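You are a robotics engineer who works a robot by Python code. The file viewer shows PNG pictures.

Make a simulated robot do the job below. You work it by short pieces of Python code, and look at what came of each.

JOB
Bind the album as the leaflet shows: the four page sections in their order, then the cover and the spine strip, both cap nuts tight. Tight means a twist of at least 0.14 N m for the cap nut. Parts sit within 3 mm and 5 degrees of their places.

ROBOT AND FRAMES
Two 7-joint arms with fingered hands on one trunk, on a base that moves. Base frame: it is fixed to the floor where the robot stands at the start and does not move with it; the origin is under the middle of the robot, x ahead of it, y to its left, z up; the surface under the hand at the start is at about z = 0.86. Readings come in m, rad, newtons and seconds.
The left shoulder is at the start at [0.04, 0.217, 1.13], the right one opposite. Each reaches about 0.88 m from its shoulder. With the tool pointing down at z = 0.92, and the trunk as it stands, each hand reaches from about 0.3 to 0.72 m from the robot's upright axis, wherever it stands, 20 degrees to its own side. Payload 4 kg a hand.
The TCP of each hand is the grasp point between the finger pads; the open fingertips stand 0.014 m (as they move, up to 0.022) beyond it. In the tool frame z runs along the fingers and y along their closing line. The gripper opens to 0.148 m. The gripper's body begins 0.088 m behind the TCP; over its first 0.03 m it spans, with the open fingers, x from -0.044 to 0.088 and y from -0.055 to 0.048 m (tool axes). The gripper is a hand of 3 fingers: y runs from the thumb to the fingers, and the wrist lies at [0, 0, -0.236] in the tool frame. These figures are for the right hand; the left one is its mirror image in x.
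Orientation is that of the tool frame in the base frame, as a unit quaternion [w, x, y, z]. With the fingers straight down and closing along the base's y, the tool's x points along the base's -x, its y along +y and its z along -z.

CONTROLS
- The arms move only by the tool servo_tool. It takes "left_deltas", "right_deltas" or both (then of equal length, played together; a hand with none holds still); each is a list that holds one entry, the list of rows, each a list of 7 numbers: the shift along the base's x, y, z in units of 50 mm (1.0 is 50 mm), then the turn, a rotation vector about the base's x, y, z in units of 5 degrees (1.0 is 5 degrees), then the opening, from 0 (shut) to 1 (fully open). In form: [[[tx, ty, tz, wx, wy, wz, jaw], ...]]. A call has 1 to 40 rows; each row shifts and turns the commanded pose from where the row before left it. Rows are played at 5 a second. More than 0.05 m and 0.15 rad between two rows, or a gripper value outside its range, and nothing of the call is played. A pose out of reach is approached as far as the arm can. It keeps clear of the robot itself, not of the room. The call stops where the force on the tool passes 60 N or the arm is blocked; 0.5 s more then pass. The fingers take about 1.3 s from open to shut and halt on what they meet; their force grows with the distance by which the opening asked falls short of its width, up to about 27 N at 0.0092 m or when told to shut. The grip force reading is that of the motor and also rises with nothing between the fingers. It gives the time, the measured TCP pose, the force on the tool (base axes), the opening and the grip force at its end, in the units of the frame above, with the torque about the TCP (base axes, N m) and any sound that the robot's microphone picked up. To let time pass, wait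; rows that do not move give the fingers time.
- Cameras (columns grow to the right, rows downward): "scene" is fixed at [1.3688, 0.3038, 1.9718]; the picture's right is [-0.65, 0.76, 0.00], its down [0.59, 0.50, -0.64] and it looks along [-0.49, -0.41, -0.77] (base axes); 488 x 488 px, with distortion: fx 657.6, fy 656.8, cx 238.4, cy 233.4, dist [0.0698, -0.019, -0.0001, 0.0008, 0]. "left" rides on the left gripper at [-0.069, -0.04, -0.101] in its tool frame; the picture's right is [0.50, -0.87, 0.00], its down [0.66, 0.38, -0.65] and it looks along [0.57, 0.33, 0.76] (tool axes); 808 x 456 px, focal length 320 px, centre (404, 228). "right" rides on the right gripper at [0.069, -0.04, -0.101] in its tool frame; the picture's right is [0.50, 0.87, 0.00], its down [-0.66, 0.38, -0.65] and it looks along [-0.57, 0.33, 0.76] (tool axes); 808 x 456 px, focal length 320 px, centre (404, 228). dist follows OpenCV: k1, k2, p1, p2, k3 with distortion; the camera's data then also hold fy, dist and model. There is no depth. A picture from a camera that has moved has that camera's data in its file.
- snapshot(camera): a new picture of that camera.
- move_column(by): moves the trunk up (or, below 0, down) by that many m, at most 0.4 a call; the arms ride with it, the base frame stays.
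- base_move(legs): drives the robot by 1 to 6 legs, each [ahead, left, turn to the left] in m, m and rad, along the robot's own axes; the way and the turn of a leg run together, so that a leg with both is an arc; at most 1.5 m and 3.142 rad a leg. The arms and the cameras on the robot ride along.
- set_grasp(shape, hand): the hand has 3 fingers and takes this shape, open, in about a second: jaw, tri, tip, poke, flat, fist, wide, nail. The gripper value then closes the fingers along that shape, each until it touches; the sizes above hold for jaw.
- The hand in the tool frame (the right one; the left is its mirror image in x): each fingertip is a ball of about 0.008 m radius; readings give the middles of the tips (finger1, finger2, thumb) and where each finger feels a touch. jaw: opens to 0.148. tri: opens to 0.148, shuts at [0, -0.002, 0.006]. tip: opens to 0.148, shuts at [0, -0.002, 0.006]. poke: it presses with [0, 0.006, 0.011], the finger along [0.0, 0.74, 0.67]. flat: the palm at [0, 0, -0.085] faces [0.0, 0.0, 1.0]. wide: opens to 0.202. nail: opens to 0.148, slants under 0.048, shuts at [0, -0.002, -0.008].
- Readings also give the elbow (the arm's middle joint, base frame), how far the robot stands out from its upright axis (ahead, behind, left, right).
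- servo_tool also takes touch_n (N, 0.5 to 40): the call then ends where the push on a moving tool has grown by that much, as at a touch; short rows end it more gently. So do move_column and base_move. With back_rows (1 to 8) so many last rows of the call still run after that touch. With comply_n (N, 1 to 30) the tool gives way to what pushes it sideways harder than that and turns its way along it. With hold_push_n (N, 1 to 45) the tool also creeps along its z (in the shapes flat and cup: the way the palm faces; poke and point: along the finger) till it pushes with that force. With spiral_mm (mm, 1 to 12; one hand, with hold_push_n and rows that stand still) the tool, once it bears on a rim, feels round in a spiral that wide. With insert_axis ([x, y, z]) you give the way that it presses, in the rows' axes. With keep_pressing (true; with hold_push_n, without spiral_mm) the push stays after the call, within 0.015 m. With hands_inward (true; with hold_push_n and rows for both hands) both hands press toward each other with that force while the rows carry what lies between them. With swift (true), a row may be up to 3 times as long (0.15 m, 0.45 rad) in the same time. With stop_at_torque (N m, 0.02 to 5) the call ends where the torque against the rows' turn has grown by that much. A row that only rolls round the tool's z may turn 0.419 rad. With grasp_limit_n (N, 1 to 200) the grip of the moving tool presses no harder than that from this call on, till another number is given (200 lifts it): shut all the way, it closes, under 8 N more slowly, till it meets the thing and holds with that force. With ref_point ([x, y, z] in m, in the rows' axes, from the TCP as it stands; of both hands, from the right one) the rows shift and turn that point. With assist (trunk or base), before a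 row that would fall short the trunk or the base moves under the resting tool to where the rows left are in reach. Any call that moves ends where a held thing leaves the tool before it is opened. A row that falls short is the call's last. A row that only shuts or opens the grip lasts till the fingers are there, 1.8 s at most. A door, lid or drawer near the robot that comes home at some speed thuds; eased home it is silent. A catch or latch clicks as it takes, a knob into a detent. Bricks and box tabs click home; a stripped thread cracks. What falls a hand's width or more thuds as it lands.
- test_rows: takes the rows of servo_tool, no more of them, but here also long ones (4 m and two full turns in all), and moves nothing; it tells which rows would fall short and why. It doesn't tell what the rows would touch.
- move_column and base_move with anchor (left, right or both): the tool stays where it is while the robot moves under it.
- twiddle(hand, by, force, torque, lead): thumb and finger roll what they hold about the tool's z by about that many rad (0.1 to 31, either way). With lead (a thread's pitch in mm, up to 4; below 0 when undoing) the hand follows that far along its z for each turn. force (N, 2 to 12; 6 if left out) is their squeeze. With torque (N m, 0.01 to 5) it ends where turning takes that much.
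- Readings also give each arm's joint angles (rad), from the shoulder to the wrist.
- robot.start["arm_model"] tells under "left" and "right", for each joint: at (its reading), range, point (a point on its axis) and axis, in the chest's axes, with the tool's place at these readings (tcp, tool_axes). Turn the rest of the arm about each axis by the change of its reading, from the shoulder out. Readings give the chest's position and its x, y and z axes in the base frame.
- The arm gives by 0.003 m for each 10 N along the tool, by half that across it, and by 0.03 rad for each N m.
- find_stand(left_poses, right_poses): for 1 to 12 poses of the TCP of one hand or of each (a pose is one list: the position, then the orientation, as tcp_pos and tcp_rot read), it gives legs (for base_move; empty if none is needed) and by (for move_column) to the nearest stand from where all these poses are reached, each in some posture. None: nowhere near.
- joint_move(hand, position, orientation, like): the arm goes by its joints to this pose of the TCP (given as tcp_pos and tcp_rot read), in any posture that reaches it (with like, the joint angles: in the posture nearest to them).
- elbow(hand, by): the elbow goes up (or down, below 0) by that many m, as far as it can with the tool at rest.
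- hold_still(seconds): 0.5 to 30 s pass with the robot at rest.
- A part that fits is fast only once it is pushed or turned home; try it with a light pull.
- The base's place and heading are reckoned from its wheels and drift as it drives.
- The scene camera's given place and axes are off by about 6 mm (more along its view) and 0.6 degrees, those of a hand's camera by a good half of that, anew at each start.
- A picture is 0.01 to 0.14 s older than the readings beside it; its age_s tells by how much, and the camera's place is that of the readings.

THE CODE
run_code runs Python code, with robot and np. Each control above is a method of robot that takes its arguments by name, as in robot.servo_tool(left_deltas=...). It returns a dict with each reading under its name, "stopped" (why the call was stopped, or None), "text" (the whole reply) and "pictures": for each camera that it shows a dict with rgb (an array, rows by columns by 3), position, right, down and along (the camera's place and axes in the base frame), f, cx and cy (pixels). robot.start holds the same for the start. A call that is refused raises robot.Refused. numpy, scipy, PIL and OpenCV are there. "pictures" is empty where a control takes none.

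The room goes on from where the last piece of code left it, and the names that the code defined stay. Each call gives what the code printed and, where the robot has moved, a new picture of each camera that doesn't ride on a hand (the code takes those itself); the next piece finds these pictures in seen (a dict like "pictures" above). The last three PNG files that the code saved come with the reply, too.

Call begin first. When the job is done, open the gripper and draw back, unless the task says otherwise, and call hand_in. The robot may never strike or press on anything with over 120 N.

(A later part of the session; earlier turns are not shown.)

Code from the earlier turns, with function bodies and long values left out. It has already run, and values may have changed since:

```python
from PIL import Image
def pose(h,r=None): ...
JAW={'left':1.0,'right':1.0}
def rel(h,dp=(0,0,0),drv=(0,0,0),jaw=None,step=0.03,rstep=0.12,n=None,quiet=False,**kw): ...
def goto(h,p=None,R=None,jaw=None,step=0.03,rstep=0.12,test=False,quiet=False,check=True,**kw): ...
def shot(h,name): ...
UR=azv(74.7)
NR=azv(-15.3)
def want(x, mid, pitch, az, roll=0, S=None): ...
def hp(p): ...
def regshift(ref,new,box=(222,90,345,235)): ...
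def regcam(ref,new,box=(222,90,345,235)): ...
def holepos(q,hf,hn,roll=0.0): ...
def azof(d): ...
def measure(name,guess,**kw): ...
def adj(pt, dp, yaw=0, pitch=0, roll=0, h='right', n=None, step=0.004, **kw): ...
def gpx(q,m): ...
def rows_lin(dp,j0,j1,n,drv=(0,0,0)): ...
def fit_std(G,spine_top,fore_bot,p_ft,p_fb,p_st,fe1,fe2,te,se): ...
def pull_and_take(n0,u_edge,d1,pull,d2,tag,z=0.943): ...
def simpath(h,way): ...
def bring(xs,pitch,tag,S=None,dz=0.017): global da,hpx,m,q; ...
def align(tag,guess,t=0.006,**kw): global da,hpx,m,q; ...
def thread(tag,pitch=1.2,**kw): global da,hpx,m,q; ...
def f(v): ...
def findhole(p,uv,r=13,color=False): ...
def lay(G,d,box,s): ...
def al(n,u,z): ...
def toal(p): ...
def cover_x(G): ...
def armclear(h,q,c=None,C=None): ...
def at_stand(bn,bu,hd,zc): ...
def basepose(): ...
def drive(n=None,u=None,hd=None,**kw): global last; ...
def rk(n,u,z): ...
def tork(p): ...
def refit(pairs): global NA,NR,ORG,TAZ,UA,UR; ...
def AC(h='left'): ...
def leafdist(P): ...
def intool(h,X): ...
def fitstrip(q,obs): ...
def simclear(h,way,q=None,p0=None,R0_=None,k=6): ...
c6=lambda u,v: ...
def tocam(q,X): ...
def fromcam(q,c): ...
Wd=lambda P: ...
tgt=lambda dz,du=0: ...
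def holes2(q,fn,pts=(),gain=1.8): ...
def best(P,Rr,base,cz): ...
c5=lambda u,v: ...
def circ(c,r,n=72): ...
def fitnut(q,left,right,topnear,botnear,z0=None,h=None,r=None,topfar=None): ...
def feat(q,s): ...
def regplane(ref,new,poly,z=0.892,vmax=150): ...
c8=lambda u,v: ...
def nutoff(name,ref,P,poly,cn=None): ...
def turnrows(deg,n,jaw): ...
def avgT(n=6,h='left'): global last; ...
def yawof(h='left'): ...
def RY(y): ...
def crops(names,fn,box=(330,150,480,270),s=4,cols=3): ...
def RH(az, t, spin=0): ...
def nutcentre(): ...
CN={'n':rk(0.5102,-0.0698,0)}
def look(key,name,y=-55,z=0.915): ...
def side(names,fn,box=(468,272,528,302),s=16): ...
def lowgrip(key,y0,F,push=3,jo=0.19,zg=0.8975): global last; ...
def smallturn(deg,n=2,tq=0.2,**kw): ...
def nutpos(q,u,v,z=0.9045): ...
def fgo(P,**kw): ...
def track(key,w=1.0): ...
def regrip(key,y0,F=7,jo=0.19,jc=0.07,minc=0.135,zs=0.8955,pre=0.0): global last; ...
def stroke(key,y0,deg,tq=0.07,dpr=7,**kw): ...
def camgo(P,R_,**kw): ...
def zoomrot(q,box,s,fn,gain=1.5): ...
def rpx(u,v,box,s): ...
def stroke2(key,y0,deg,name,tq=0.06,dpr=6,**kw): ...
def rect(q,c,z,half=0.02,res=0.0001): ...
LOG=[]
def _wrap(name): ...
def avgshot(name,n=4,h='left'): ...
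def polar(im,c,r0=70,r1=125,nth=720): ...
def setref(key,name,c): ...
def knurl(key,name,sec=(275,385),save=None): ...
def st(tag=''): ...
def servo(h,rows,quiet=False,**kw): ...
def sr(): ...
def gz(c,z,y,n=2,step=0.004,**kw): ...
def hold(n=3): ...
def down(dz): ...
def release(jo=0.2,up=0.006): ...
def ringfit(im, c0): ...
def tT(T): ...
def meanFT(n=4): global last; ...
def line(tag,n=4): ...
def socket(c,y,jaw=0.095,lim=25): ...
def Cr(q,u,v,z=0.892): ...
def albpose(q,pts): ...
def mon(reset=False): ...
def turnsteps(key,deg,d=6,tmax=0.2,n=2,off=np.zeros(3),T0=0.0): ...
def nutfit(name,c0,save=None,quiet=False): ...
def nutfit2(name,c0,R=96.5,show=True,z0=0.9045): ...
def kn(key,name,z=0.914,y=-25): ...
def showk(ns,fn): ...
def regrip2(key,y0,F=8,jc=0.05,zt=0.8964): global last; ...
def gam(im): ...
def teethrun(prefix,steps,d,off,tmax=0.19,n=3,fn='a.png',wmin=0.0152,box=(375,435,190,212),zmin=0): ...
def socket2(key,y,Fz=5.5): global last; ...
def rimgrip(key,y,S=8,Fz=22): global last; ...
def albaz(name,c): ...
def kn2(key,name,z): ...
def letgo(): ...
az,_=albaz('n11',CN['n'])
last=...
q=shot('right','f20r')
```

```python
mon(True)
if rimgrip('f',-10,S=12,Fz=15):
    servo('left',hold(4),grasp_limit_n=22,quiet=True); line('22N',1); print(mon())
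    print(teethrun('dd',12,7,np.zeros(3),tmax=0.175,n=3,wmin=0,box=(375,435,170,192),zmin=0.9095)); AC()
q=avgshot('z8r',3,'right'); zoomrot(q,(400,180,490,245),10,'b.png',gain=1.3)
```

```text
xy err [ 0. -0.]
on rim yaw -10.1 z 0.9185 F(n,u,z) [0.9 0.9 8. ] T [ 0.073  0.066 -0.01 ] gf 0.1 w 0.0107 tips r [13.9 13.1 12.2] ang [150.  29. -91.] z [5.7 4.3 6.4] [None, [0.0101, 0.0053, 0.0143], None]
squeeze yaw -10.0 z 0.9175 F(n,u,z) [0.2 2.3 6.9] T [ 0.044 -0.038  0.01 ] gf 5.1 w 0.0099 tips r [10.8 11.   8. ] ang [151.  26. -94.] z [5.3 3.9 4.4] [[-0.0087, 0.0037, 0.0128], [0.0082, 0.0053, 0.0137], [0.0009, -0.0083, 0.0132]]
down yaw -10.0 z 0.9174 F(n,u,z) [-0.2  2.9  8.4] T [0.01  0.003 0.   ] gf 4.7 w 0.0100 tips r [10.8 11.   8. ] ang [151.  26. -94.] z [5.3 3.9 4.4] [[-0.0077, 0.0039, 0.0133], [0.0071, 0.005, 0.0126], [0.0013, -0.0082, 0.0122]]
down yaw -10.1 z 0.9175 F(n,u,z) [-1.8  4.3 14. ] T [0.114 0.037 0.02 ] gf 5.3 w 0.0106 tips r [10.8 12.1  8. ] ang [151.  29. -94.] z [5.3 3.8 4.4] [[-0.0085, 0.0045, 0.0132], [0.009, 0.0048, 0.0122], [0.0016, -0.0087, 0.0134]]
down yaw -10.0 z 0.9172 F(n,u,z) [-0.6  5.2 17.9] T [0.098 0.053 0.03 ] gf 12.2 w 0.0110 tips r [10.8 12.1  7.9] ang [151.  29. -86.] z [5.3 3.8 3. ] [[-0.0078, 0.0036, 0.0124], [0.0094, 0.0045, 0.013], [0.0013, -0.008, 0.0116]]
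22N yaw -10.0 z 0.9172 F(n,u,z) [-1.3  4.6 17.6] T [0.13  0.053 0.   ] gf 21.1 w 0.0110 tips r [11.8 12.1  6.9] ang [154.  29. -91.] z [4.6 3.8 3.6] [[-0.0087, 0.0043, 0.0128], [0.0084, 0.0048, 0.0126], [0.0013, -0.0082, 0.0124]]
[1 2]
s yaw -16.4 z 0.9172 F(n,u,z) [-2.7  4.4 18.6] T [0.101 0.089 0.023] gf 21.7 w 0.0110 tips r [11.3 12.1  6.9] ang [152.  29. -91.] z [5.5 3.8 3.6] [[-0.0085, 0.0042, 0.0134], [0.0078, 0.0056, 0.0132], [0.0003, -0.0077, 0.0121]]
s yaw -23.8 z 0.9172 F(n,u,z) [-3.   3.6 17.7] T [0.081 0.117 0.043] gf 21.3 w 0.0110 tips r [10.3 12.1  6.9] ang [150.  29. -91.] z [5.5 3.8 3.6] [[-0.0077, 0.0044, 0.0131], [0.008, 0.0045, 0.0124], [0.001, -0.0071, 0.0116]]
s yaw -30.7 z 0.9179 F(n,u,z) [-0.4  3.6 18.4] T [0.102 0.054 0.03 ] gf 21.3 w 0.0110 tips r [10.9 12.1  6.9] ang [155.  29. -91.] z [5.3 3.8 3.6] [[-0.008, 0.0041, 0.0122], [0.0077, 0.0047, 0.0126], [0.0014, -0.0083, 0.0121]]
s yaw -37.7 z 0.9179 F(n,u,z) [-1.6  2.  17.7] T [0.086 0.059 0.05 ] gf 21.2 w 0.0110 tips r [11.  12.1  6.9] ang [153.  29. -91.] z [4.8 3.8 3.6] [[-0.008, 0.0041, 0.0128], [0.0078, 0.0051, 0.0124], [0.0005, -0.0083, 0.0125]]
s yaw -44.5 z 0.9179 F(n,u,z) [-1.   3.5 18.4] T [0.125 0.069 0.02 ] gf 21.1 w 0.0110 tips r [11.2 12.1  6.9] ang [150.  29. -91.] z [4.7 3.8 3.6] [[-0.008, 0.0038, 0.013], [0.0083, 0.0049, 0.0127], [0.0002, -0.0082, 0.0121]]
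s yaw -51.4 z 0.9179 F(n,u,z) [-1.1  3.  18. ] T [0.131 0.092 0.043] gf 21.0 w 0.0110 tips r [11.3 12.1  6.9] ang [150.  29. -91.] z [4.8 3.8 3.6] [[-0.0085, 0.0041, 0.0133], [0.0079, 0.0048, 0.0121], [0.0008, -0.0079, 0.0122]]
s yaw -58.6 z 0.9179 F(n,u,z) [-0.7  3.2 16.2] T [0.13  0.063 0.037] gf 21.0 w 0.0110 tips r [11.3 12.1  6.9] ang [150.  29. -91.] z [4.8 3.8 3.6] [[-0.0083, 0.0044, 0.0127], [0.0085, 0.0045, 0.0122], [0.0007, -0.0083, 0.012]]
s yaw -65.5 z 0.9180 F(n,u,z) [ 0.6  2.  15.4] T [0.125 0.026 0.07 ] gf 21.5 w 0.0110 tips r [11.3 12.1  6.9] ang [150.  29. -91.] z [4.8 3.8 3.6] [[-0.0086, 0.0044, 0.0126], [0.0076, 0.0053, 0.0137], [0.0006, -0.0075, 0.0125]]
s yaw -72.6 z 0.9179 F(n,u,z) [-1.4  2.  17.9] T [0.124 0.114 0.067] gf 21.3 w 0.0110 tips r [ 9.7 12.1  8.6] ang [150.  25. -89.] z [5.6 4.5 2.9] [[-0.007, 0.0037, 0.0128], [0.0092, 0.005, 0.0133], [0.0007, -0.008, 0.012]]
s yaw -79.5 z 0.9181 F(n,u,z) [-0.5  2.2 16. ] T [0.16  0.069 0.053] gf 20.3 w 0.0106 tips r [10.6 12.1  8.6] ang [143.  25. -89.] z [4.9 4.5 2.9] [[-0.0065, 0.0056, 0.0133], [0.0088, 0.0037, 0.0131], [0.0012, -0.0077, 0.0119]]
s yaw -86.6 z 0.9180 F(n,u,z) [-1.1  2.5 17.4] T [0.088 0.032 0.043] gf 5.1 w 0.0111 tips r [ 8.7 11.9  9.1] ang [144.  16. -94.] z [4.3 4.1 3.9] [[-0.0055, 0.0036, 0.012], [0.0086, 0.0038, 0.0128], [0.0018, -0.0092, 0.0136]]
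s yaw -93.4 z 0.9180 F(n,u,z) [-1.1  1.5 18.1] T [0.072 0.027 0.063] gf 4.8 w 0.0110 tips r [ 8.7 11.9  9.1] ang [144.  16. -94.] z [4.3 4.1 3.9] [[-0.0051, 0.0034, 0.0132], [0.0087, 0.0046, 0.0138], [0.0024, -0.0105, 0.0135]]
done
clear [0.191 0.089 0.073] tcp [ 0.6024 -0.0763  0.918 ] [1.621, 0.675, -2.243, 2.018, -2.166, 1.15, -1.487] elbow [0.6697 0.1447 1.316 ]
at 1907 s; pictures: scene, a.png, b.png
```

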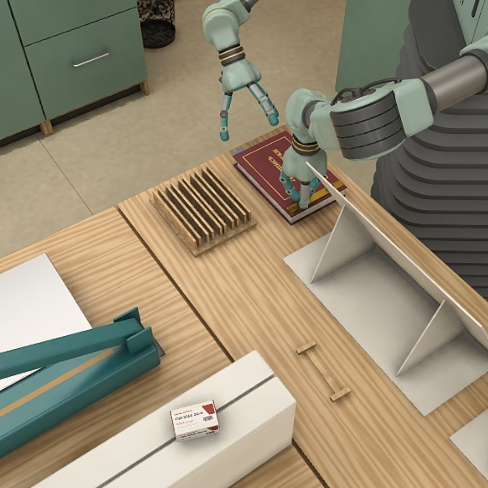

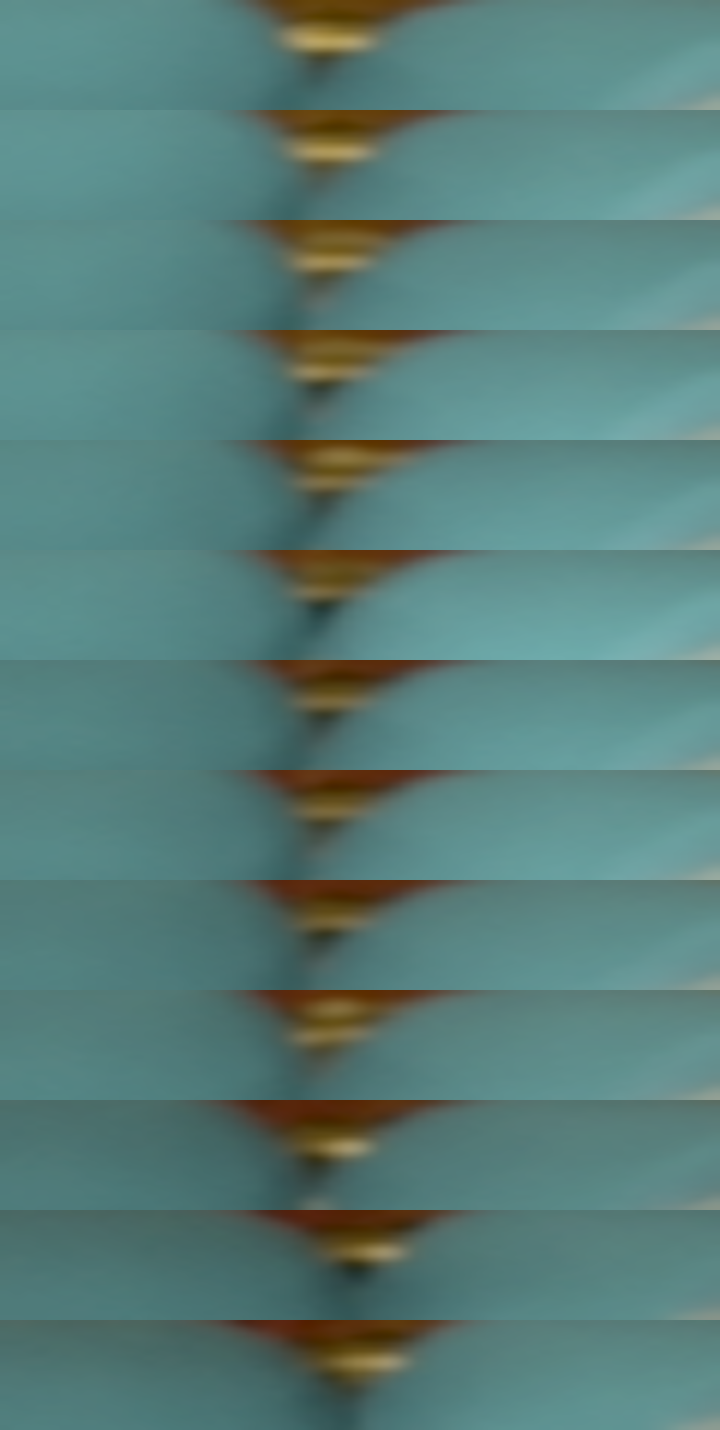

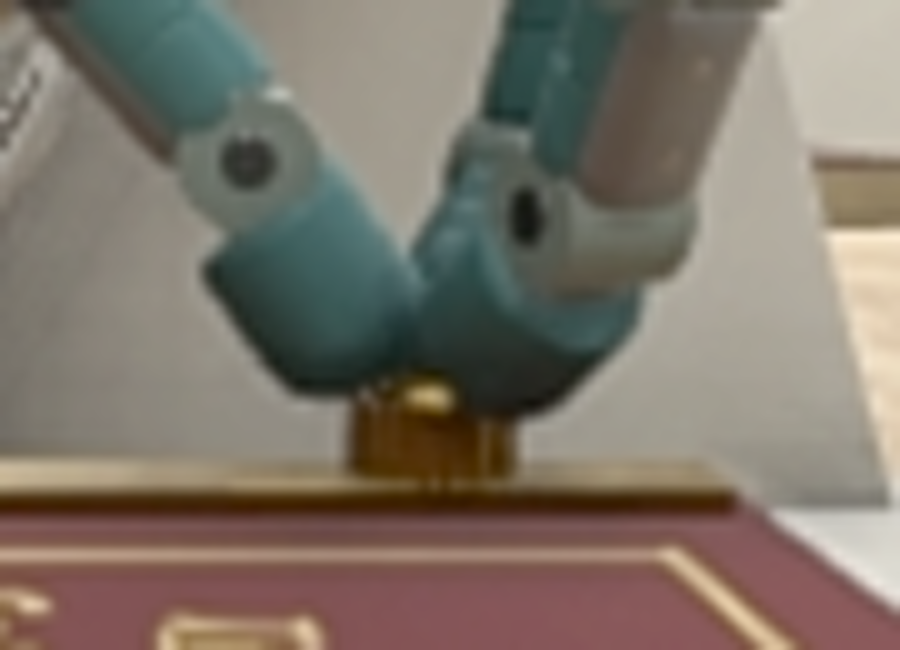

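```python
letgo(); rf=kn2('f','f21',0.928); mon(True)
def rimgrip(key,y,S=12,Fz=15,pre=0.088,du=0.0012):
    global last
    c=CN[key]+du*UR
    gz(c,0.927,y,n=1,step=0.004)
    if armclear('left',np.array(last['left_joint angles']))[0]<0.135: last=robot.elbow(hand='left',by=0.04)
    servo('left',[[0,0,0,0,0,0,pre]]*3,quiet=True,grasp_limit_n=S)
    gz(c,0.920,y,n=4,step=0.003); print('xy err',np.round(tT(pose('left')[0]-c)[:2]*1e3,1))
    for k in range(8):
        down(0.0016); F=last['left_mean force']
        if F[2]>6 or pose('left')[0][2]<0.9135 or last['stopped']: break
    line('on rim',1)
    servo('left',[[0,0,-0.01,0,0,0,j] for j in (0.055,0.025,0.025,0.025,0.025)]+[[0,0,0,0,0,0,0.025]]*2,quiet=True); F,T=line('squeeze',1)
    for k in range(8):
        m=mon()
        if np.abs(m).max()>8: print('ANOMALY',m); release(); return False
        if F[2]>Fz or pose('left')[0][2]<0.9105: break
        down(0.0017); F,T=line('down',1)
    return True
if rimgrip('f',-10):
    servo('left',hold(4),grasp_limit_n=22,quiet=True); line('22N',1); print(mon())
    print(teethrun('ee',12,7,np.zeros(3),tmax=0.175,n=3,wmin=0,box=(375,435,168,190),zmin=0.9095)); AC()
q=avgshot('z8r',3,'right'); zoomrot(q,(400,180,490,245),10,'b.png',gain=1.3)
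```

```text
let go: z 0.9197 w 0.0290 [0.4, 0.4, 0.2]
f21 phase 9.8 amp 12.3 pos [ 0.6038 -0.0742]
   az 0.8 rel 10.5
xy err [-0. -1.]
on rim yaw -10.2 z 0.9108 F(n,u,z) [0.2 0.3 5.1] T [-0.009  0.029  0.03 ] gf 0.1 w 0.0126 tips r [16.1 16.3 14.6] ang [149.  30. -89.] z [6.2 5.1 6. ] None
squeeze yaw -10.2 z 0.9136 F(n,u,z) [-1.3 -0.1 13.2] T [-0.003  0.01   0.03 ] gf 5.1 w 0.0110 tips r [12.2 11.4 10. ] ang [146.  32. -91.] z [5.9 4.9 3.4] [[-0.0088, 0.0046, 0.0121], [0.0072, 0.0069, 0.0119], [0.0001, -0.0079, 0.0094]]
down yaw -10.1 z 0.9127 F(n,u,z) [-0.5  1.3 15.3] T [-0.012  0.038 -0.02 ] gf 5.4 w 0.0100 tips r [11.9 10.3 10. ] ang [148.  27. -91.] z [4.5 5.3 3.4] [[-0.0091, 0.0055, 0.0109], [0.0085, 0.006, 0.0116], [0.0008, -0.007, 0.0066]]
22N yaw -10.1 z 0.9127 F(n,u,z) [-0.3  1.8 15.4] T [ 0.098 -0.01   0.04 ] gf 4.3 w 0.0108 tips r [11.9 10.3 10. ] ang [148.  27. -91.] z [4.5 5.3 3.4] [[-0.0088, 0.0039, 0.0097], [0.0085, 0.0055, 0.0105], [-0.0002, -0.0066, 0.0056]]
[0 2]
s yaw -16.8 z 0.9124 F(n,u,z) [-0.   1.9 15.8] T [-0.016 -0.016  0.05 ] gf 5.3 w 0.0115 tips r [11.9 12.2  9.1] ang [141.  26. -89.] z [3.8 5.6 4.4] [[-0.0079, 0.0045, 0.0096], [0.0082, 0.005, 0.0108], [0.0003, -0.0071, 0.0056]]
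s yaw -23.9 z 0.9124 F(n,u,z) [ 0.1  1.4 13.9] T [ 0.058 -0.037  0.02 ] gf 5.1 w 0.0115 tips r [12.6 11.7  9.1] ang [136.  20. -89.] z [5.2 4.5 4.4] [[-0.007, 0.0056, 0.0101], [0.0093, 0.0036, 0.0101], [-0.0003, -0.0063, 0.006]]
s yaw -30.9 z 0.9122 F(n,u,z) [ 0.9  0.8 13.8] T [ 0.024 -0.031  0.01 ] gf 5.1 w 0.0114 tips r [12.7 10.8  9.1] ang [134.  21. -89.] z [5.  5.  4.4] [[-0.0086, 0.007, 0.0087], [0.009, 0.0042, 0.0099], [-0.0001, -0.0067, 0.0059]]
s yaw -37.8 z 0.9109 F(n,u,z) [-0.   0.4 13.9] T [-0.052 -0.013  0.017] gf 4.8 w 0.0109 tips r [12.7 10.8 10.2] ang [134.  21. -90.] z [5.  5.  4.3] [[-0.0078, 0.007, 0.009], [0.0092, 0.0032, 0.0092], [-0.0006, -0.0087, 0.0075]]
s yaw -44.9 z 0.9110 F(n,u,z) [-0.1  1.2 14.6] T [-0.012  0.003  0.03 ] gf 4.7 w 0.0114 tips r [13.4 11.3  9.1] ang [130.  10. -92.] z [5.3 5.5 4.1] [[-0.0084, 0.0068, 0.0082], [0.0074, 0.0042, 0.0096], [-0.0003, -0.0087, 0.0069]]
s yaw -52.0 z 0.9125 F(n,u,z) [-0.5  1.6 13.9] T [ 0.055 -0.028  0.037] gf 5.2 w 0.0114 tips r [13.7 11.8  9.1] ang [132.  11. -92.] z [4.7 4.9 4.1] [[-0.0067, 0.0087, 0.0101], [0.0075, 0.0033, 0.0096], [-0.0003, -0.0065, 0.0057]]
s yaw -58.7 z 0.9122 F(n,u,z) [-0.3  1.3 14.1] T [-0.041  0.06   0.047] gf 4.7 w 0.0114 tips r [14.6 11.3  9.1] ang [128.  13. -92.] z [4.9 4.6 4.1] [[-0.0065, 0.0081, 0.0101], [0.0071, 0.0029, 0.0097], [-0.0001, -0.0072, 0.006]]
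s yaw -65.9 z 0.9121 F(n,u,z) [ 0.5  1.3 14.2] T [ 0.032 -0.067  0.02 ] gf 10.1 w 0.0107 tips r [15.3 11.3  9.4] ang [128.  13. -93.] z [4.8 4.6 4.6] [[-0.0086, 0.0083, 0.0104], [0.0061, 0.0042, 0.0114], [-0.0005, -0.0075, 0.0065]]
s yaw -73.1 z 0.9121 F(n,u,z) [-0.7  1.3 14.5] T [ 0.04  -0.036  0.007] gf 21.2 w 0.0109 tips r [14.4 11.   8.1] ang [125.   4. -89.] z [5.6 5.5 2.9] [[-0.0074, 0.0092, 0.0131], [0.0076, 0.0024, 0.0125], [-0.0015, -0.0071, 0.008]]
s yaw -79.9 z 0.9121 F(n,u,z) [-0.7  1.1 12. ] T [0.035 0.001 0.073] gf 21.4 w 0.0109 tips r [14.6 11.8  6.9] ang [117.   3. -94.] z [4.1 5.1 3.6] [[-0.0068, 0.0092, 0.0127], [0.0072, 0.0037, 0.0135], [0.0002, -0.0076, 0.0073]]
s yaw -86.7 z 0.9121 F(n,u,z) [-1.4  0.4 13.9] T [0.012 0.028 0.047] gf 21.0 w 0.0108 tips r [15.4 11.8  6.9] ang [113.  -5. -94.] z [5.1 5.2 3.6] [[-0.0065, 0.0104, 0.0129], [0.008, 0.0027, 0.0128], [0.0008, -0.0067, 0.0093]]
s yaw -94.2 z 0.9120 F(n,u,z) [-1.6 -0.3  9.4] T [0.011 0.021 0.013] gf 19.7 w 0.0105 tips r [15.4 12.7  7.4] ang [109. -13. -92.] z [5.5 3.6 2.8] [[-0.0053, 0.0106, 0.0125], [0.0079, -0.0004, 0.013], [0.0, -0.0061, 0.0075]]
done
clear [0.182 0.083 0.073] tcp [ 0.6001 -0.0753  0.912 ] [1.571, 0.681, -2.211, 2.0, -2.192, 1.166, -1.51] elbow [0.6741 0.1454 1.3068]
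at 1958 s; pictures: scene, a.png, b.png
```

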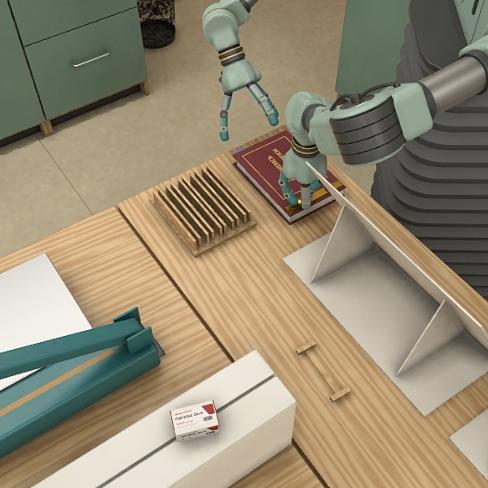

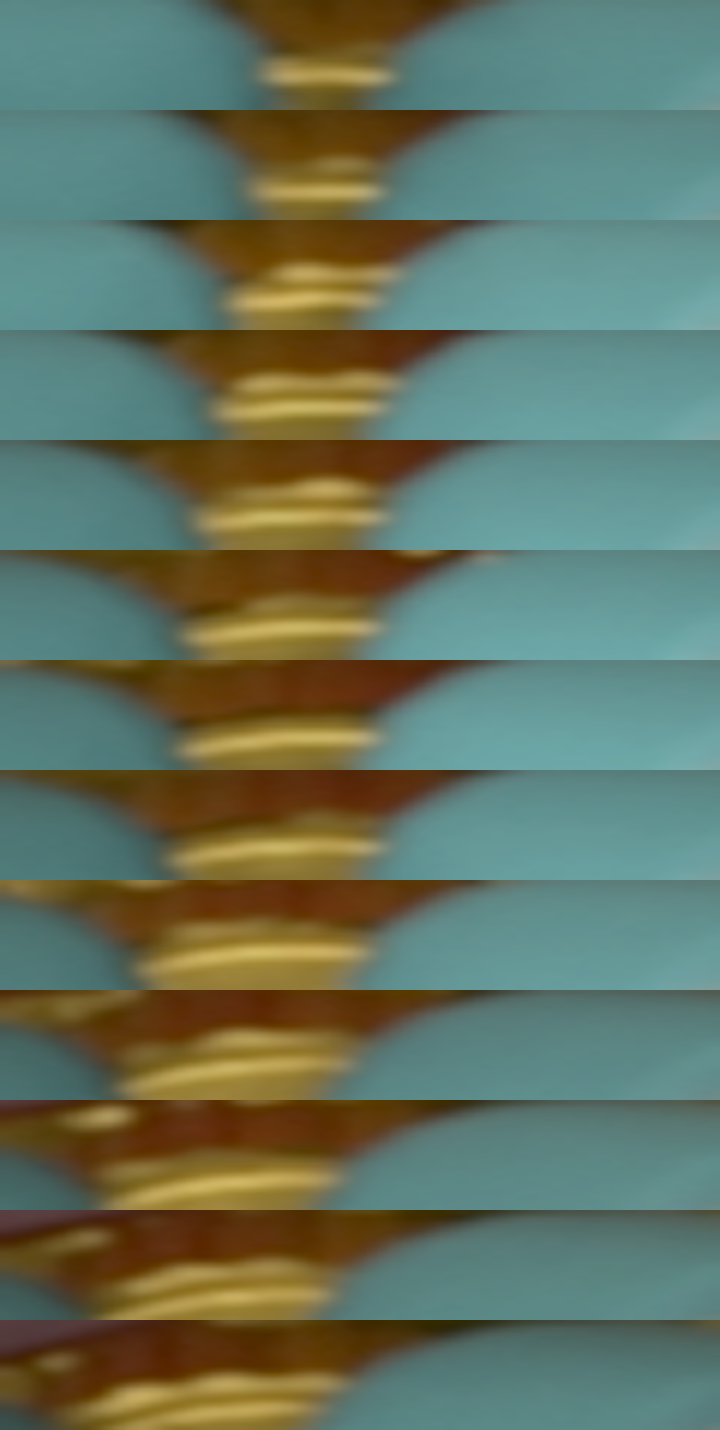

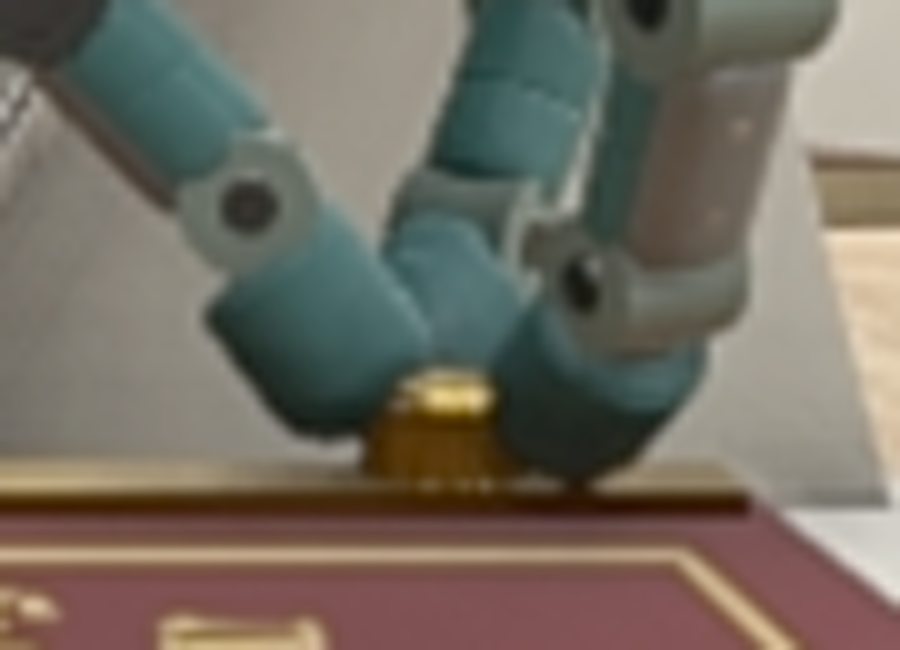

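```python
servo('left',[[0,0,0.003/0.05/2,0,0,1.0,JAW['left']]]*2,quiet=True)
letgo(); rf=kn2('f','f22',0.928); mon(True)
def rimgrip(key,y,S=12,Fz=17,pre=0.075,du=0.001):
    global last
    c=CN[key]+du*UR
    gz(c,0.927,y,n=1,step=0.004)
    if armclear('left',np.array(last['left_joint angles']))[0]<0.135: last=robot.elbow(hand='left',by=0.04)
    servo('left',[[0,0,0,0,0,0,pre]]*3,quiet=True,grasp_limit_n=S)
    gz(c,0.921,y,n=4,step=0.003); print('xy err',np.round(tT(pose('left')[0]-c)[:2]*1e3,1))
    for k in range(8):
        down(0.0016); F=last['left_mean force']
        if F[2]>5 or pose('left')[0][2]<0.915 or last['stopped']: break
    line('on rim',1)
    servo('left',[[0,0,0,0,0,0,j] for j in (0.05,0.025,0.025,0.025,0.025)],quiet=True); F,T=line('squeeze',1)
    for k in range(8):
        m=mon()
        if np.abs(m).max()>8: print('ANOMALY',m); release(); return False
        if F[2]>Fz or pose('left')[0][2]<0.9105: break
        down(0.0017); F,T=line('down',1)
    return True
if rimgrip('f',-10):
    servo('left',hold(4),grasp_limit_n=22,quiet=True); line('22N',1); print(mon())
    print(teethrun('ff',5,6,np.zeros(3),tmax=0.175,n=3,wmin=0,box=(375,435,166,192),zmin=0.9095)); AC()
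```

```text
let go: z 0.9199 w 0.0295 [0.4, -0.4, 1.0]
f22 phase 0.5 amp 9.4 pos [ 0.6059 -0.0766]
   az -0.3 rel 0.1
xy err [2. 0.]
on rim yaw -9.6 z 0.9193 F(n,u,z) [-1.   0.9  6. ] T [ 0.064  0.094 -0.03 ] gf 0.1 w 0.0114 tips r [13.8 13.2 12.9] ang [150.  30. -92.] z [5.8 6.  6.4] [None, [0.0106, 0.0051, 0.0151], None]
squeeze yaw -9.8 z 0.9184 F(n,u,z) [-2.7  1.9  4.2] T [0.007 0.044 0.01 ] gf 4.8 w 0.0106 tips r [ 7.1 12.3  9. ] ang [143.  29. -88.] z [2.7 4.6 4.5] [None, [0.0086, 0.0042, 0.0142], None]
down yaw -9.6 z 0.9182 F(n,u,z) [-2.1  2.7  6.4] T [0.038 0.044 0.   ] gf 5.1 w 0.0105 tips r [ 7.1 11.4  9. ] ang [143.  32. -88.] z [2.7 4.6 4.5] [[-0.0038, 0.0006, 0.009], [0.0086, 0.0041, 0.0139], None]
down yaw -9.6 z 0.9182 F(n,u,z) [-1.6  3.5 11.3] T [ 0.061  0.072 -0.02 ] gf 5.3 w 0.0105 tips r [ 7.1 11.9  9. ] ang [143.  38. -88.] z [2.7 4.3 4.5] [[-0.0042, 0.0019, 0.0098], [0.0091, 0.0026, 0.0138], None]
down yaw -9.6 z 0.9173 F(n,u,z) [-2.1  4.6 18.5] T [ 0.134  0.107 -0.01 ] gf 5.2 w 0.0112 tips r [ 7.1 12.8  9. ] ang [143.  33. -88.] z [2.7 3.4 4.5] [[-0.0041, 0.0014, 0.0112], [0.0088, 0.0047, 0.0132], [0.0011, -0.0072, 0.0098]]
22N yaw -9.6 z 0.9173 F(n,u,z) [-1.6  4.6 17.9] T [0.089 0.05  0.   ] gf 5.2 w 0.0112 tips r [ 7.1 12.8  9. ] ang [143.  33. -88.] z [2.7 3.4 4.5] [[-0.0037, 0.0015, 0.0109], [0.0086, 0.0028, 0.0129], [0.0008, -0.0067, 0.0097]]
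[2 2]
s yaw -15.8 z 0.9173 F(n,u,z) [-1.4  4.4 16.6] T [0.092 0.062 0.023] gf 5.3 w 0.0113 tips r [ 7.1 11.   9. ] ang [143.  34. -88.] z [2.7 4.  4.5] [[-0.0039, 0.0022, 0.0109], [0.0092, 0.0036, 0.0127], [0.0002, -0.0065, 0.0109]]
s yaw -21.8 z 0.9173 F(n,u,z) [-1.2  2.6 15.6] T [0.052 0.055 0.023] gf 4.6 w 0.0112 tips r [ 6.4 11.4  9. ] ang [147.  26. -88.] z [3.2 4.3 4.5] [[-0.0038, 0.0031, 0.011], [0.0098, 0.0039, 0.0128], [-0.0008, -0.0072, 0.0118]]
s yaw -27.6 z 0.9173 F(n,u,z) [-1.1  1.8 13.3] T [0.043 0.028 0.057] gf 5.0 w 0.0112 tips r [ 6.9 11.6  9. ] ang [131.  21. -88.] z [2.2 4.6 4.5] [[-0.0038, 0.0023, 0.011], [0.0076, 0.0038, 0.0131], [0.0011, -0.0093, 0.0119]]
s yaw -33.7 z 0.9173 F(n,u,z) [-0.3  1.6 13. ] T [0.021 0.01  0.03 ] gf 5.1 w 0.0111 tips r [ 6.9 11.6  9. ] ang [131.  21. -88.] z [2.2 4.6 4.5] [[-0.0041, 0.001, 0.0103], [0.008, 0.0041, 0.013], [0.0003, -0.0081, 0.0105]]
s yaw -39.8 z 0.9174 F(n,u,z) [-1.2  1.4 13.6] T [0.049 0.023 0.033] gf 5.2 w 0.0111 tips r [ 6.4 10.8  9. ] ang [129.  14. -88.] z [2.3 3.7 4.5] [[-0.004, 0.0006, 0.0116], [0.0073, 0.0043, 0.0134], [-0.0007, -0.009, 0.0125]]
done
clear [0.156 0.082 0.075] tcp [ 0.6053 -0.0778  0.9174] [1.468, 0.73, -2.032, 1.99, -2.264, 1.337, -0.677] elbow [0.6697 0.1621 1.2809]
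at 1991 s; pictures: scene, a.png
```

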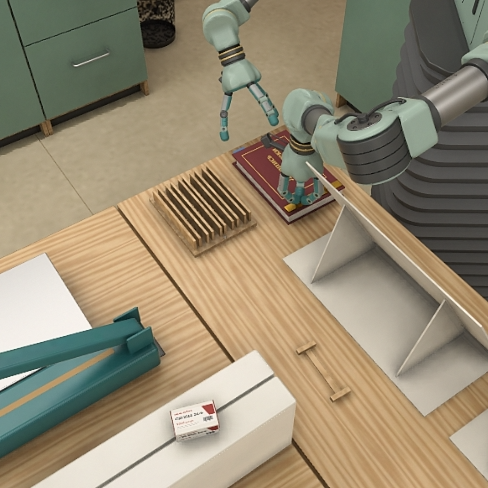

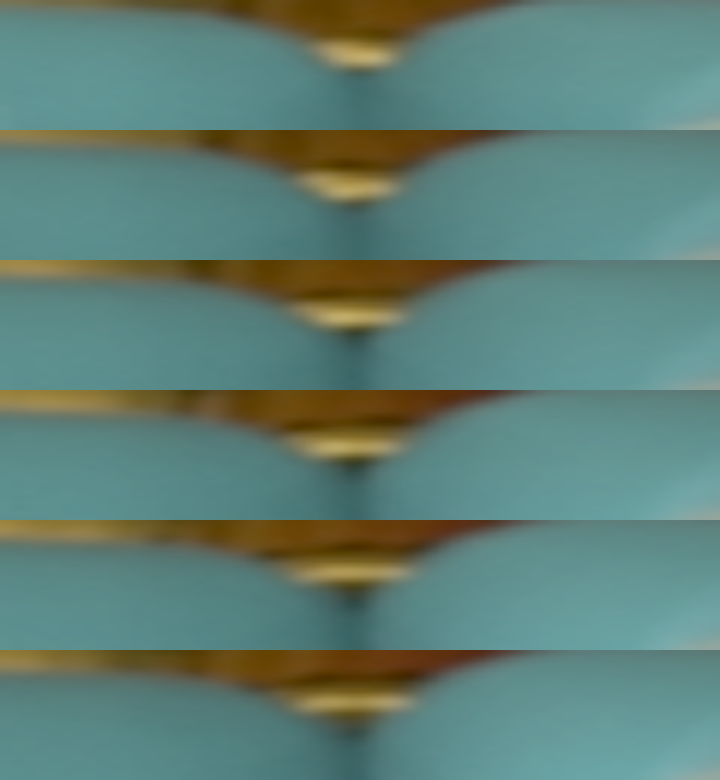

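```python
letgo(); rf=kn2('f','f23',0.928)
def reshape(shape):
    global last
    rel('left',(0,0,0.955-pose('left')[0][2]),step=0.015,quiet=True)
    goto('left',rk(0.503,-0.09,0.975),RY(-25),quiet=True)
    last=robot.set_grasp(shape=shape,hand='left'); JAW['left']=1.0
    servo('left',[[0,0,0,0,0,0,0.2]],quiet=True,grasp_limit_n=8)
    gz(CN['f'],0.95,-25,n=1,step=0.02)
    if armclear('left',np.array(last['left_joint angles']))[0]<0.15: last=robot.elbow(hand='left',by=0.04)
    AC()
reshape('nail'); rf=kn2('f','f24',0.914); mon(True)
off=regrip2('f',-10)
servo('left',hold(4),grasp_limit_n=16,quiet=True); line('16N',1); print(mon())
print(teethrun('gg',11,7.7,off*0.8,tmax=0.175,n=2)); AC()
```

```text
let go: z 0.9215 w 0.0276 [-0.2, 1.0, -0.7]
f23 phase 1.0 amp 10.9 pos [ 0.6064 -0.078 ]
   az -0.7 rel 0.3
clear [0.169 0.103 0.072] tcp [ 0.6065 -0.0738  0.9524] [1.501, 0.773, -1.958, 2.053, -2.251, 1.443, -0.478] elbow [0.6684 0.1757 1.2961]
f24 phase 1.3 amp 14.8 pos [ 0.6085 -0.0785]
   az -0.7 rel 0.6
pre z 0.8960 xy err [ 0. -1.] [-0.49, -0.31, -0.38]
off [-1. -0.]
grip yaw -10.1 z 0.8968 F(n,u,z) [0.  0.1 2.6] T [ 0.    0.   -0.01] gf 5.2 w 0.0198 tips r [15.2 14.3 15.8] ang [150.  31. -90.] z [-10.8 -10.  -10. ] [[-0.0069, 0.0048, -0.0065], [0.0087, 0.0043, -0.0067], [-0.0005, -0.01, -0.0074]]
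16N yaw -10.1 z 0.8969 F(n,u,z) [-0.2 -0.   2.6] T [-0.035 -0.022 -0.04 ] gf 5.0 w 0.0201 tips r [15.2 16.2 15.8] ang [150.  31. -90.] z [-10.8  -9.7 -10. ] [[-0.0067, 0.0049, -0.0076], [0.008, 0.0038, -0.007], [-0.0013, -0.01, -0.0065]]
[1 2]
s yaw -17.9 z 0.8978 F(n,u,z) [0.  0.3 4.4] T [-0.013 -0.025  0.005] gf 5.2 w 0.0184 tips r [14.6 15.3 16. ] ang [148.  27. -90.] z [-10.9 -10.1  -9.2] [[-0.0084, 0.0048, -0.0068], [0.0082, 0.0048, -0.0073], [0.0, -0.0097, -0.0069]]
s yaw -25.2 z 0.8981 F(n,u,z) [ 0.7 -0.1  3.8] T [-0.003  0.01   0.06 ] gf 5.3 w 0.0182 tips r [14.6 15.3 16. ] ang [153.  34. -90.] z [-10.1  -8.6  -9.2] [[-0.0082, 0.0049, -0.0062], [0.0081, 0.0053, -0.006], [0.001, -0.0098, -0.0062]]
s yaw -33.0 z 0.8991 F(n,u,z) [ 0.7 -0.4  6.7] T [ 0.008 -0.008 -0.025] gf 11.3 w 0.0176 tips r [13.7 15.3 16.3] ang [156.  38. -90.] z [-10.9  -9.2  -9.6] [[-0.0073, 0.0042, -0.0041], [0.0105, 0.0034, -0.0026], [0.0008, -0.0098, -0.0034]]
s yaw -41.1 z 0.8975 F(n,u,z) [ 1.4 -0.5  6.3] T [0.005 0.017 0.005] gf 16.1 w 0.0170 tips r [12.9 16.  15.1] ang [151.  30. -91.] z [-10.7  -9.   -9.8] [[-0.006, 0.0052, -0.0042], [0.0111, 0.0028, -0.003], [0.0003, -0.0099, -0.0036]]
s yaw -48.3 z 0.8987 F(n,u,z) [ 1.2 -1.8  6.5] T [-0.005  0.014  0.08 ] gf 16.5 w 0.0168 tips r [13.1 15.5 15.1] ang [145.  26. -91.] z [-11.1  -9.1  -9.8] [[-0.0075, 0.0032, -0.0039], [0.011, 0.0035, -0.0027], [0.0009, -0.0098, -0.0039]]
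s yaw -55.9 z 0.8989 F(n,u,z) [ 0.9 -2.1  6. ] T [-0.012  0.038  0.09 ] gf 16.4 w 0.0167 tips r [13.8 15.5 15.6] ang [145.  26. -89.] z [-10.   -9.1  -9.3] [[-0.0064, 0.0052, -0.0046], [0.009, 0.0031, -0.0028], [-0.0004, -0.01, -0.0042]]
s yaw -63.7 z 0.8990 F(n,u,z) [ 0.6 -0.   6.6] T [-0.041  0.045  0.095] gf 16.2 w 0.0168 tips r [14.3 15.5 14.9] ang [149.  28. -91.] z [-9.9 -8.  -8.9] [[-0.0075, 0.0051, -0.0038], [0.0084, 0.004, -0.0031], [0.0001, -0.0097, -0.0043]]
s yaw -71.2 z 0.8990 F(n,u,z) [-0.7  0.9  6.9] T [0.013 0.025 0.065] gf 16.6 w 0.0165 tips r [13.4 15.5 16.1] ang [154.  28. -89.] z [-9.8 -8.  -8.8] [[-0.007, 0.0044, -0.0041], [0.0091, 0.0044, -0.0029], [0.0005, -0.0097, -0.004]]
s yaw -79.1 z 0.8990 F(n,u,z) [-0.9  0.5  7.1] T [-0.017  0.021  0.065] gf 16.0 w 0.0165 tips r [13.4 15.5 15.1] ang [154.  28. -92.] z [-9.8 -8.  -9.6] [[-0.0063, 0.0042, -0.0038], [0.0101, 0.0039, -0.0021], [0.0004, -0.0105, -0.0039]]
s yaw -86.6 z 0.8986 F(n,u,z) [ 0.1 -0.4  6.4] T [0.002 0.011 0.105] gf 16.1 w 0.0164 tips r [13.4 15.2 15.1] ang [151.  31. -92.] z [-9.4 -9.7 -9.6] [[-0.0073, 0.0044, -0.0042], [0.009, 0.0047, -0.0029], [0.001, -0.0104, -0.0039]]
s yaw -94.3 z 0.8986 F(n,u,z) [ 0.5 -0.2  6.5] T [0.022 0.028 0.135] gf 15.6 w 0.0164 tips r [13.4 15.2 15.1] ang [151.  31. -92.] z [-9.4 -9.7 -9.6] [[-0.0073, 0.0046, -0.0043], [0.0088, 0.0045, -0.0032], [0.0012, -0.0101, -0.0044]]
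done
clear [0.178 0.077 0.079] tcp [ 0.6059 -0.082   0.8986] [1.559, 0.648, -2.234, 1.948, -2.18, 1.122, -1.504] elbow [0.6693 0.1355 1.3043]
at 2036 s; pictures: scene, a.png
```

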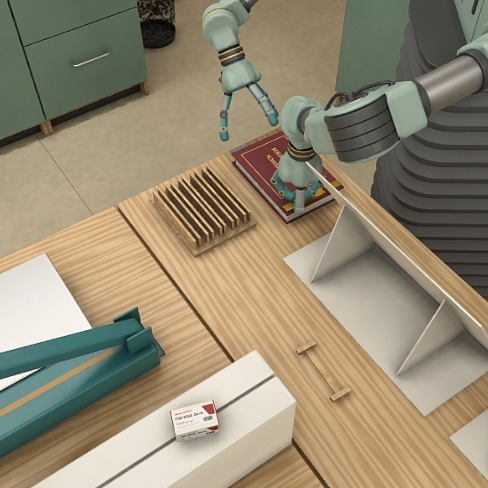

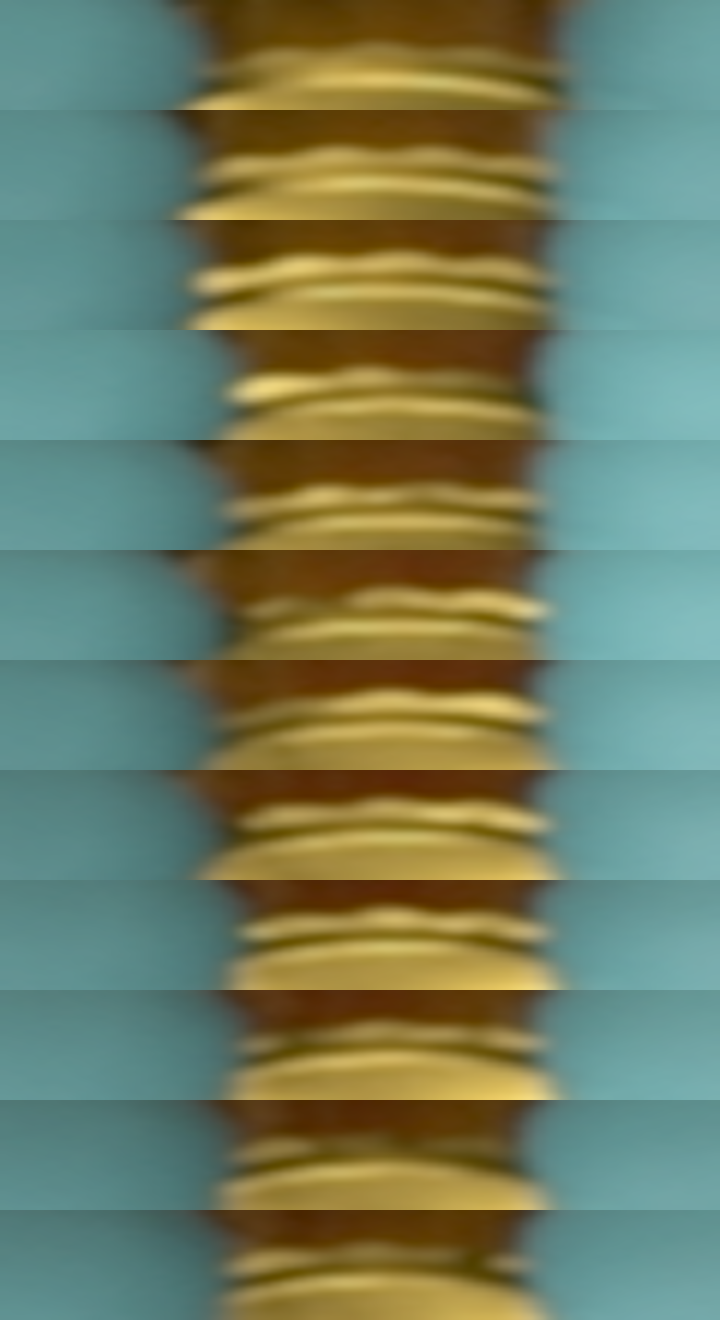

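```python
release(); rf=kn2('f','f25',0.914); mon(True)
off=regrip2('f',-8,zt=0.8958)
servo('left',[[0,0,-0.0004/0.05,0,0,0,JAW['left']]]*3+hold(2),grasp_limit_n=17,quiet=True); line('17N',1); print(mon())
servo('left',hold(4),grasp_limit_n=27,quiet=True); line('27N',1); print(mon())
if last['left_width']>0.0152: print(teethrun('hh',14,6,off*0.8,tmax=0.19,n=3,box=(375,435,192,212))); AC()
else: release()
q=avgshot('z8r',3,'right'); zoomrot(q,(405,180,495,245),10,'b.png',gain=1.3)
```

```text
f25 phase 11.4 amp 13.9 pos [ 0.6083 -0.0813]
   az 14.8 rel 8.1
pre z 0.8959 xy err [ 0. -0.] [-0.03, -0.1, 0.14]
off [-1.  0.]
grip yaw -8.2 z 0.8972 F(n,u,z) [-0.6  2.1  1.4] T [-0.01  -0.003 -0.01 ] gf 8.2 w 0.0185 tips r [14.6 16.7 14.5] ang [153.  30. -90.] z [-9.6 -9.8 -9.7] [[-0.008, 0.0047, -0.0064], [0.009, 0.0062, -0.0071], [0.0014, -0.0105, -0.0084]]
17N yaw -8.1 z 0.8972 F(n,u,z) [-1.   2.7  4. ] T [-0.048 -0.047  0.02 ] gf 16.9 w 0.0174 tips r [14.1 16.7 14.5] ang [150.  30. -90.] z [-10.   -9.8  -9.7] [[-0.0083, 0.0031, -0.0039], [0.0083, 0.0058, -0.0049], [0.0016, -0.01, -0.0051]]
[0 1]
27N yaw -7.9 z 0.8972 F(n,u,z) [-0.9  3.   3.4] T [-0.022 -0.028  0.09 ] gf 27.0 w 0.0174 tips r [14.1 16.7 14.5] ang [150.  30. -90.] z [-10.   -9.8  -9.7] [[-0.0083, 0.0042, -0.0035], [0.0085, 0.0057, -0.0039], [0.0023, -0.0097, -0.0036]]
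[0 1]
s yaw -13.7 z 0.8972 F(n,u,z) [2.2 0.5 1.2] T [-0.014 -0.011  0.117] gf 27.5 w 0.0173 tips r [14.1 16.7 14.5] ang [150.  30. -90.] z [-10.   -9.8  -9.7] [[-0.0079, 0.004, -0.0048], [0.0079, 0.0063, -0.0042], [0.0022, -0.0086, -0.004]]
s yaw -19.8 z 0.8972 F(n,u,z) [0.6 1.5 1.5] T [ 0.001 -0.035  0.123] gf 26.9 w 0.0173 tips r [14.1 16.7 14.5] ang [150.  30. -90.] z [-10.   -9.8  -9.7] [[-0.0079, 0.0038, -0.0034], [0.0087, 0.0067, -0.0043], [0.0018, -0.009, -0.0036]]
s yaw -25.7 z 0.8972 F(n,u,z) [ 0.6 -0.4  3.2] T [-0.004 -0.029  0.14 ] gf 27.5 w 0.0172 tips r [14.1 15.2 14.5] ang [150.  32. -90.] z [-10.   -9.6  -9.7] [[-0.0078, 0.0035, -0.0042], [0.0077, 0.006, -0.0043], [0.0022, -0.0094, -0.0037]]
s yaw -31.4 z 0.8973 F(n,u,z) [ 1.1 -1.3  1.3] T [-0.016 -0.037  0.153] gf 27.1 w 0.0166 tips r [14.  15.2 13.9] ang [151.  32. -87.] z [-10.1  -9.3 -10.1] [[-0.0078, 0.0042, -0.0041], [0.0088, 0.0065, -0.0041], [0.0023, -0.0091, -0.0038]]
s yaw -37.7 z 0.8968 F(n,u,z) [0.6 0.4 2.9] T [-0.006  0.019  0.157] gf 27.3 w 0.0165 tips r [14.2 16.6 13.9] ang [148.  33. -87.] z [-10.3  -8.9 -10.1] [[-0.008, 0.0036, -0.0044], [0.0071, 0.007, -0.0039], [0.002, -0.0083, -0.0038]]
s yaw -43.3 z 0.8967 F(n,u,z) [0.3 1.2 4.9] T [ 0.003 -0.01   0.137] gf 27.3 w 0.0165 tips r [14.2 16.1 13.9] ang [148.  33. -87.] z [-10.3  -9.3 -10.1] [[-0.0082, 0.0041, -0.0035], [0.0084, 0.0075, -0.0032], [0.0021, -0.0086, -0.0046]]
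s yaw -49.6 z 0.8967 F(n,u,z) [0.5 1.9 4.9] T [0.025 0.008 0.167] gf 26.9 w 0.0165 tips r [14.2 16.1 13.9] ang [148.  33. -87.] z [-10.3 -10.4 -10.1] [[-0.008, 0.0037, -0.0037], [0.0088, 0.0068, -0.0031], [0.0022, -0.0094, -0.0047]]
s yaw -55.7 z 0.8967 F(n,u,z) [0.2 1.3 4.8] T [0.024 0.001 0.16 ] gf 26.6 w 0.0165 tips r [14.2 16.7 13.9] ang [148.  34. -87.] z [-10.3  -9.1 -10.1] [[-0.0081, 0.0036, -0.0036], [0.0091, 0.007, -0.0031], [0.0021, -0.0086, -0.0051]]
s yaw -61.8 z 0.8968 F(n,u,z) [0.  1.3 3.1] T [-0.018 -0.009  0.167] gf 27.2 w 0.0165 tips r [14.2 16.1 13.9] ang [148.  36. -87.] z [-10.3  -9.1 -10.1] [[-0.0078, 0.0034, -0.0037], [0.009, 0.0071, -0.0029], [0.0025, -0.0088, -0.0035]]
s yaw -67.7 z 0.8970 F(n,u,z) [-1.9  0.7  3.1] T [-0.002  0.027  0.167] gf 27.0 w 0.0165 tips r [14.2 16.  14.8] ang [148.  34. -90.] z [-10.3 -10.4  -9.8] [[-0.0084, 0.0045, -0.0039], [0.0088, 0.0061, -0.0027], [0.0022, -0.0092, -0.0034]]
s yaw -73.8 z 0.8961 F(n,u,z) [-0.7  2.9  6. ] T [ 0.047 -0.006  0.17 ] gf 27.0 w 0.0165 tips r [14.5 16.3 14.8] ang [139.  34. -90.] z [-10.3  -8.3  -9.8] [[-0.0059, 0.0052, -0.0043], [0.0103, 0.0046, -0.0029], [0.0008, -0.0089, -0.004]]
s yaw -79.4 z 0.8963 F(n,u,z) [-1.   0.3  1.5] T [ 0.027 -0.009  0.12 ] gf 26.4 w 0.0164 tips r [14.5 16.8 14.8] ang [139.  37. -90.] z [-10.3  -9.7  -9.8] [[-0.0064, 0.0065, -0.0039], [0.0095, 0.0043, -0.0029], [-0.0004, -0.0106, -0.0031]]
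s yaw -86.0 z 0.8969 F(n,u,z) [0.2 2.  2. ] T [-0.004  0.023  0.05 ] gf 26.1 w 0.0161 tips r [14.7 16.1 14.8] ang [144.  39. -90.] z [-10.8  -9.2  -9.8] [[-0.0071, 0.0058, -0.0037], [0.0084, 0.0035, -0.003], [-0.0009, -0.0101, -0.0042]]
  [stopped] stopped in row 2 (left hand): the torque grew by the amount asked; the commanded pose is now the measured one
s yaw -91.4 z 0.8969 F(n,u,z) [0.9 2.1 1.4] T [-0.019  0.015  0.16 ] gf 27.0 w 0.0165 tips r [12.9 14.7 16.6] ang [154.  39. -93.] z [ -9.6 -10.3  -8.4] [[-0.0074, 0.0037, -0.003], [0.0088, 0.0035, -0.0039], [0.0011, -0.0105, -0.0043]]
torque
clear [0.171 0.073 0.08 ] tcp [ 0.6075 -0.0829  0.8969] [1.564, 0.66, -2.211, 1.957, -2.171, 1.145, -1.477] elbow [0.6709 0.1376 1.296 ]
at 2087 s; pictures: scene, a.png, b.png
```

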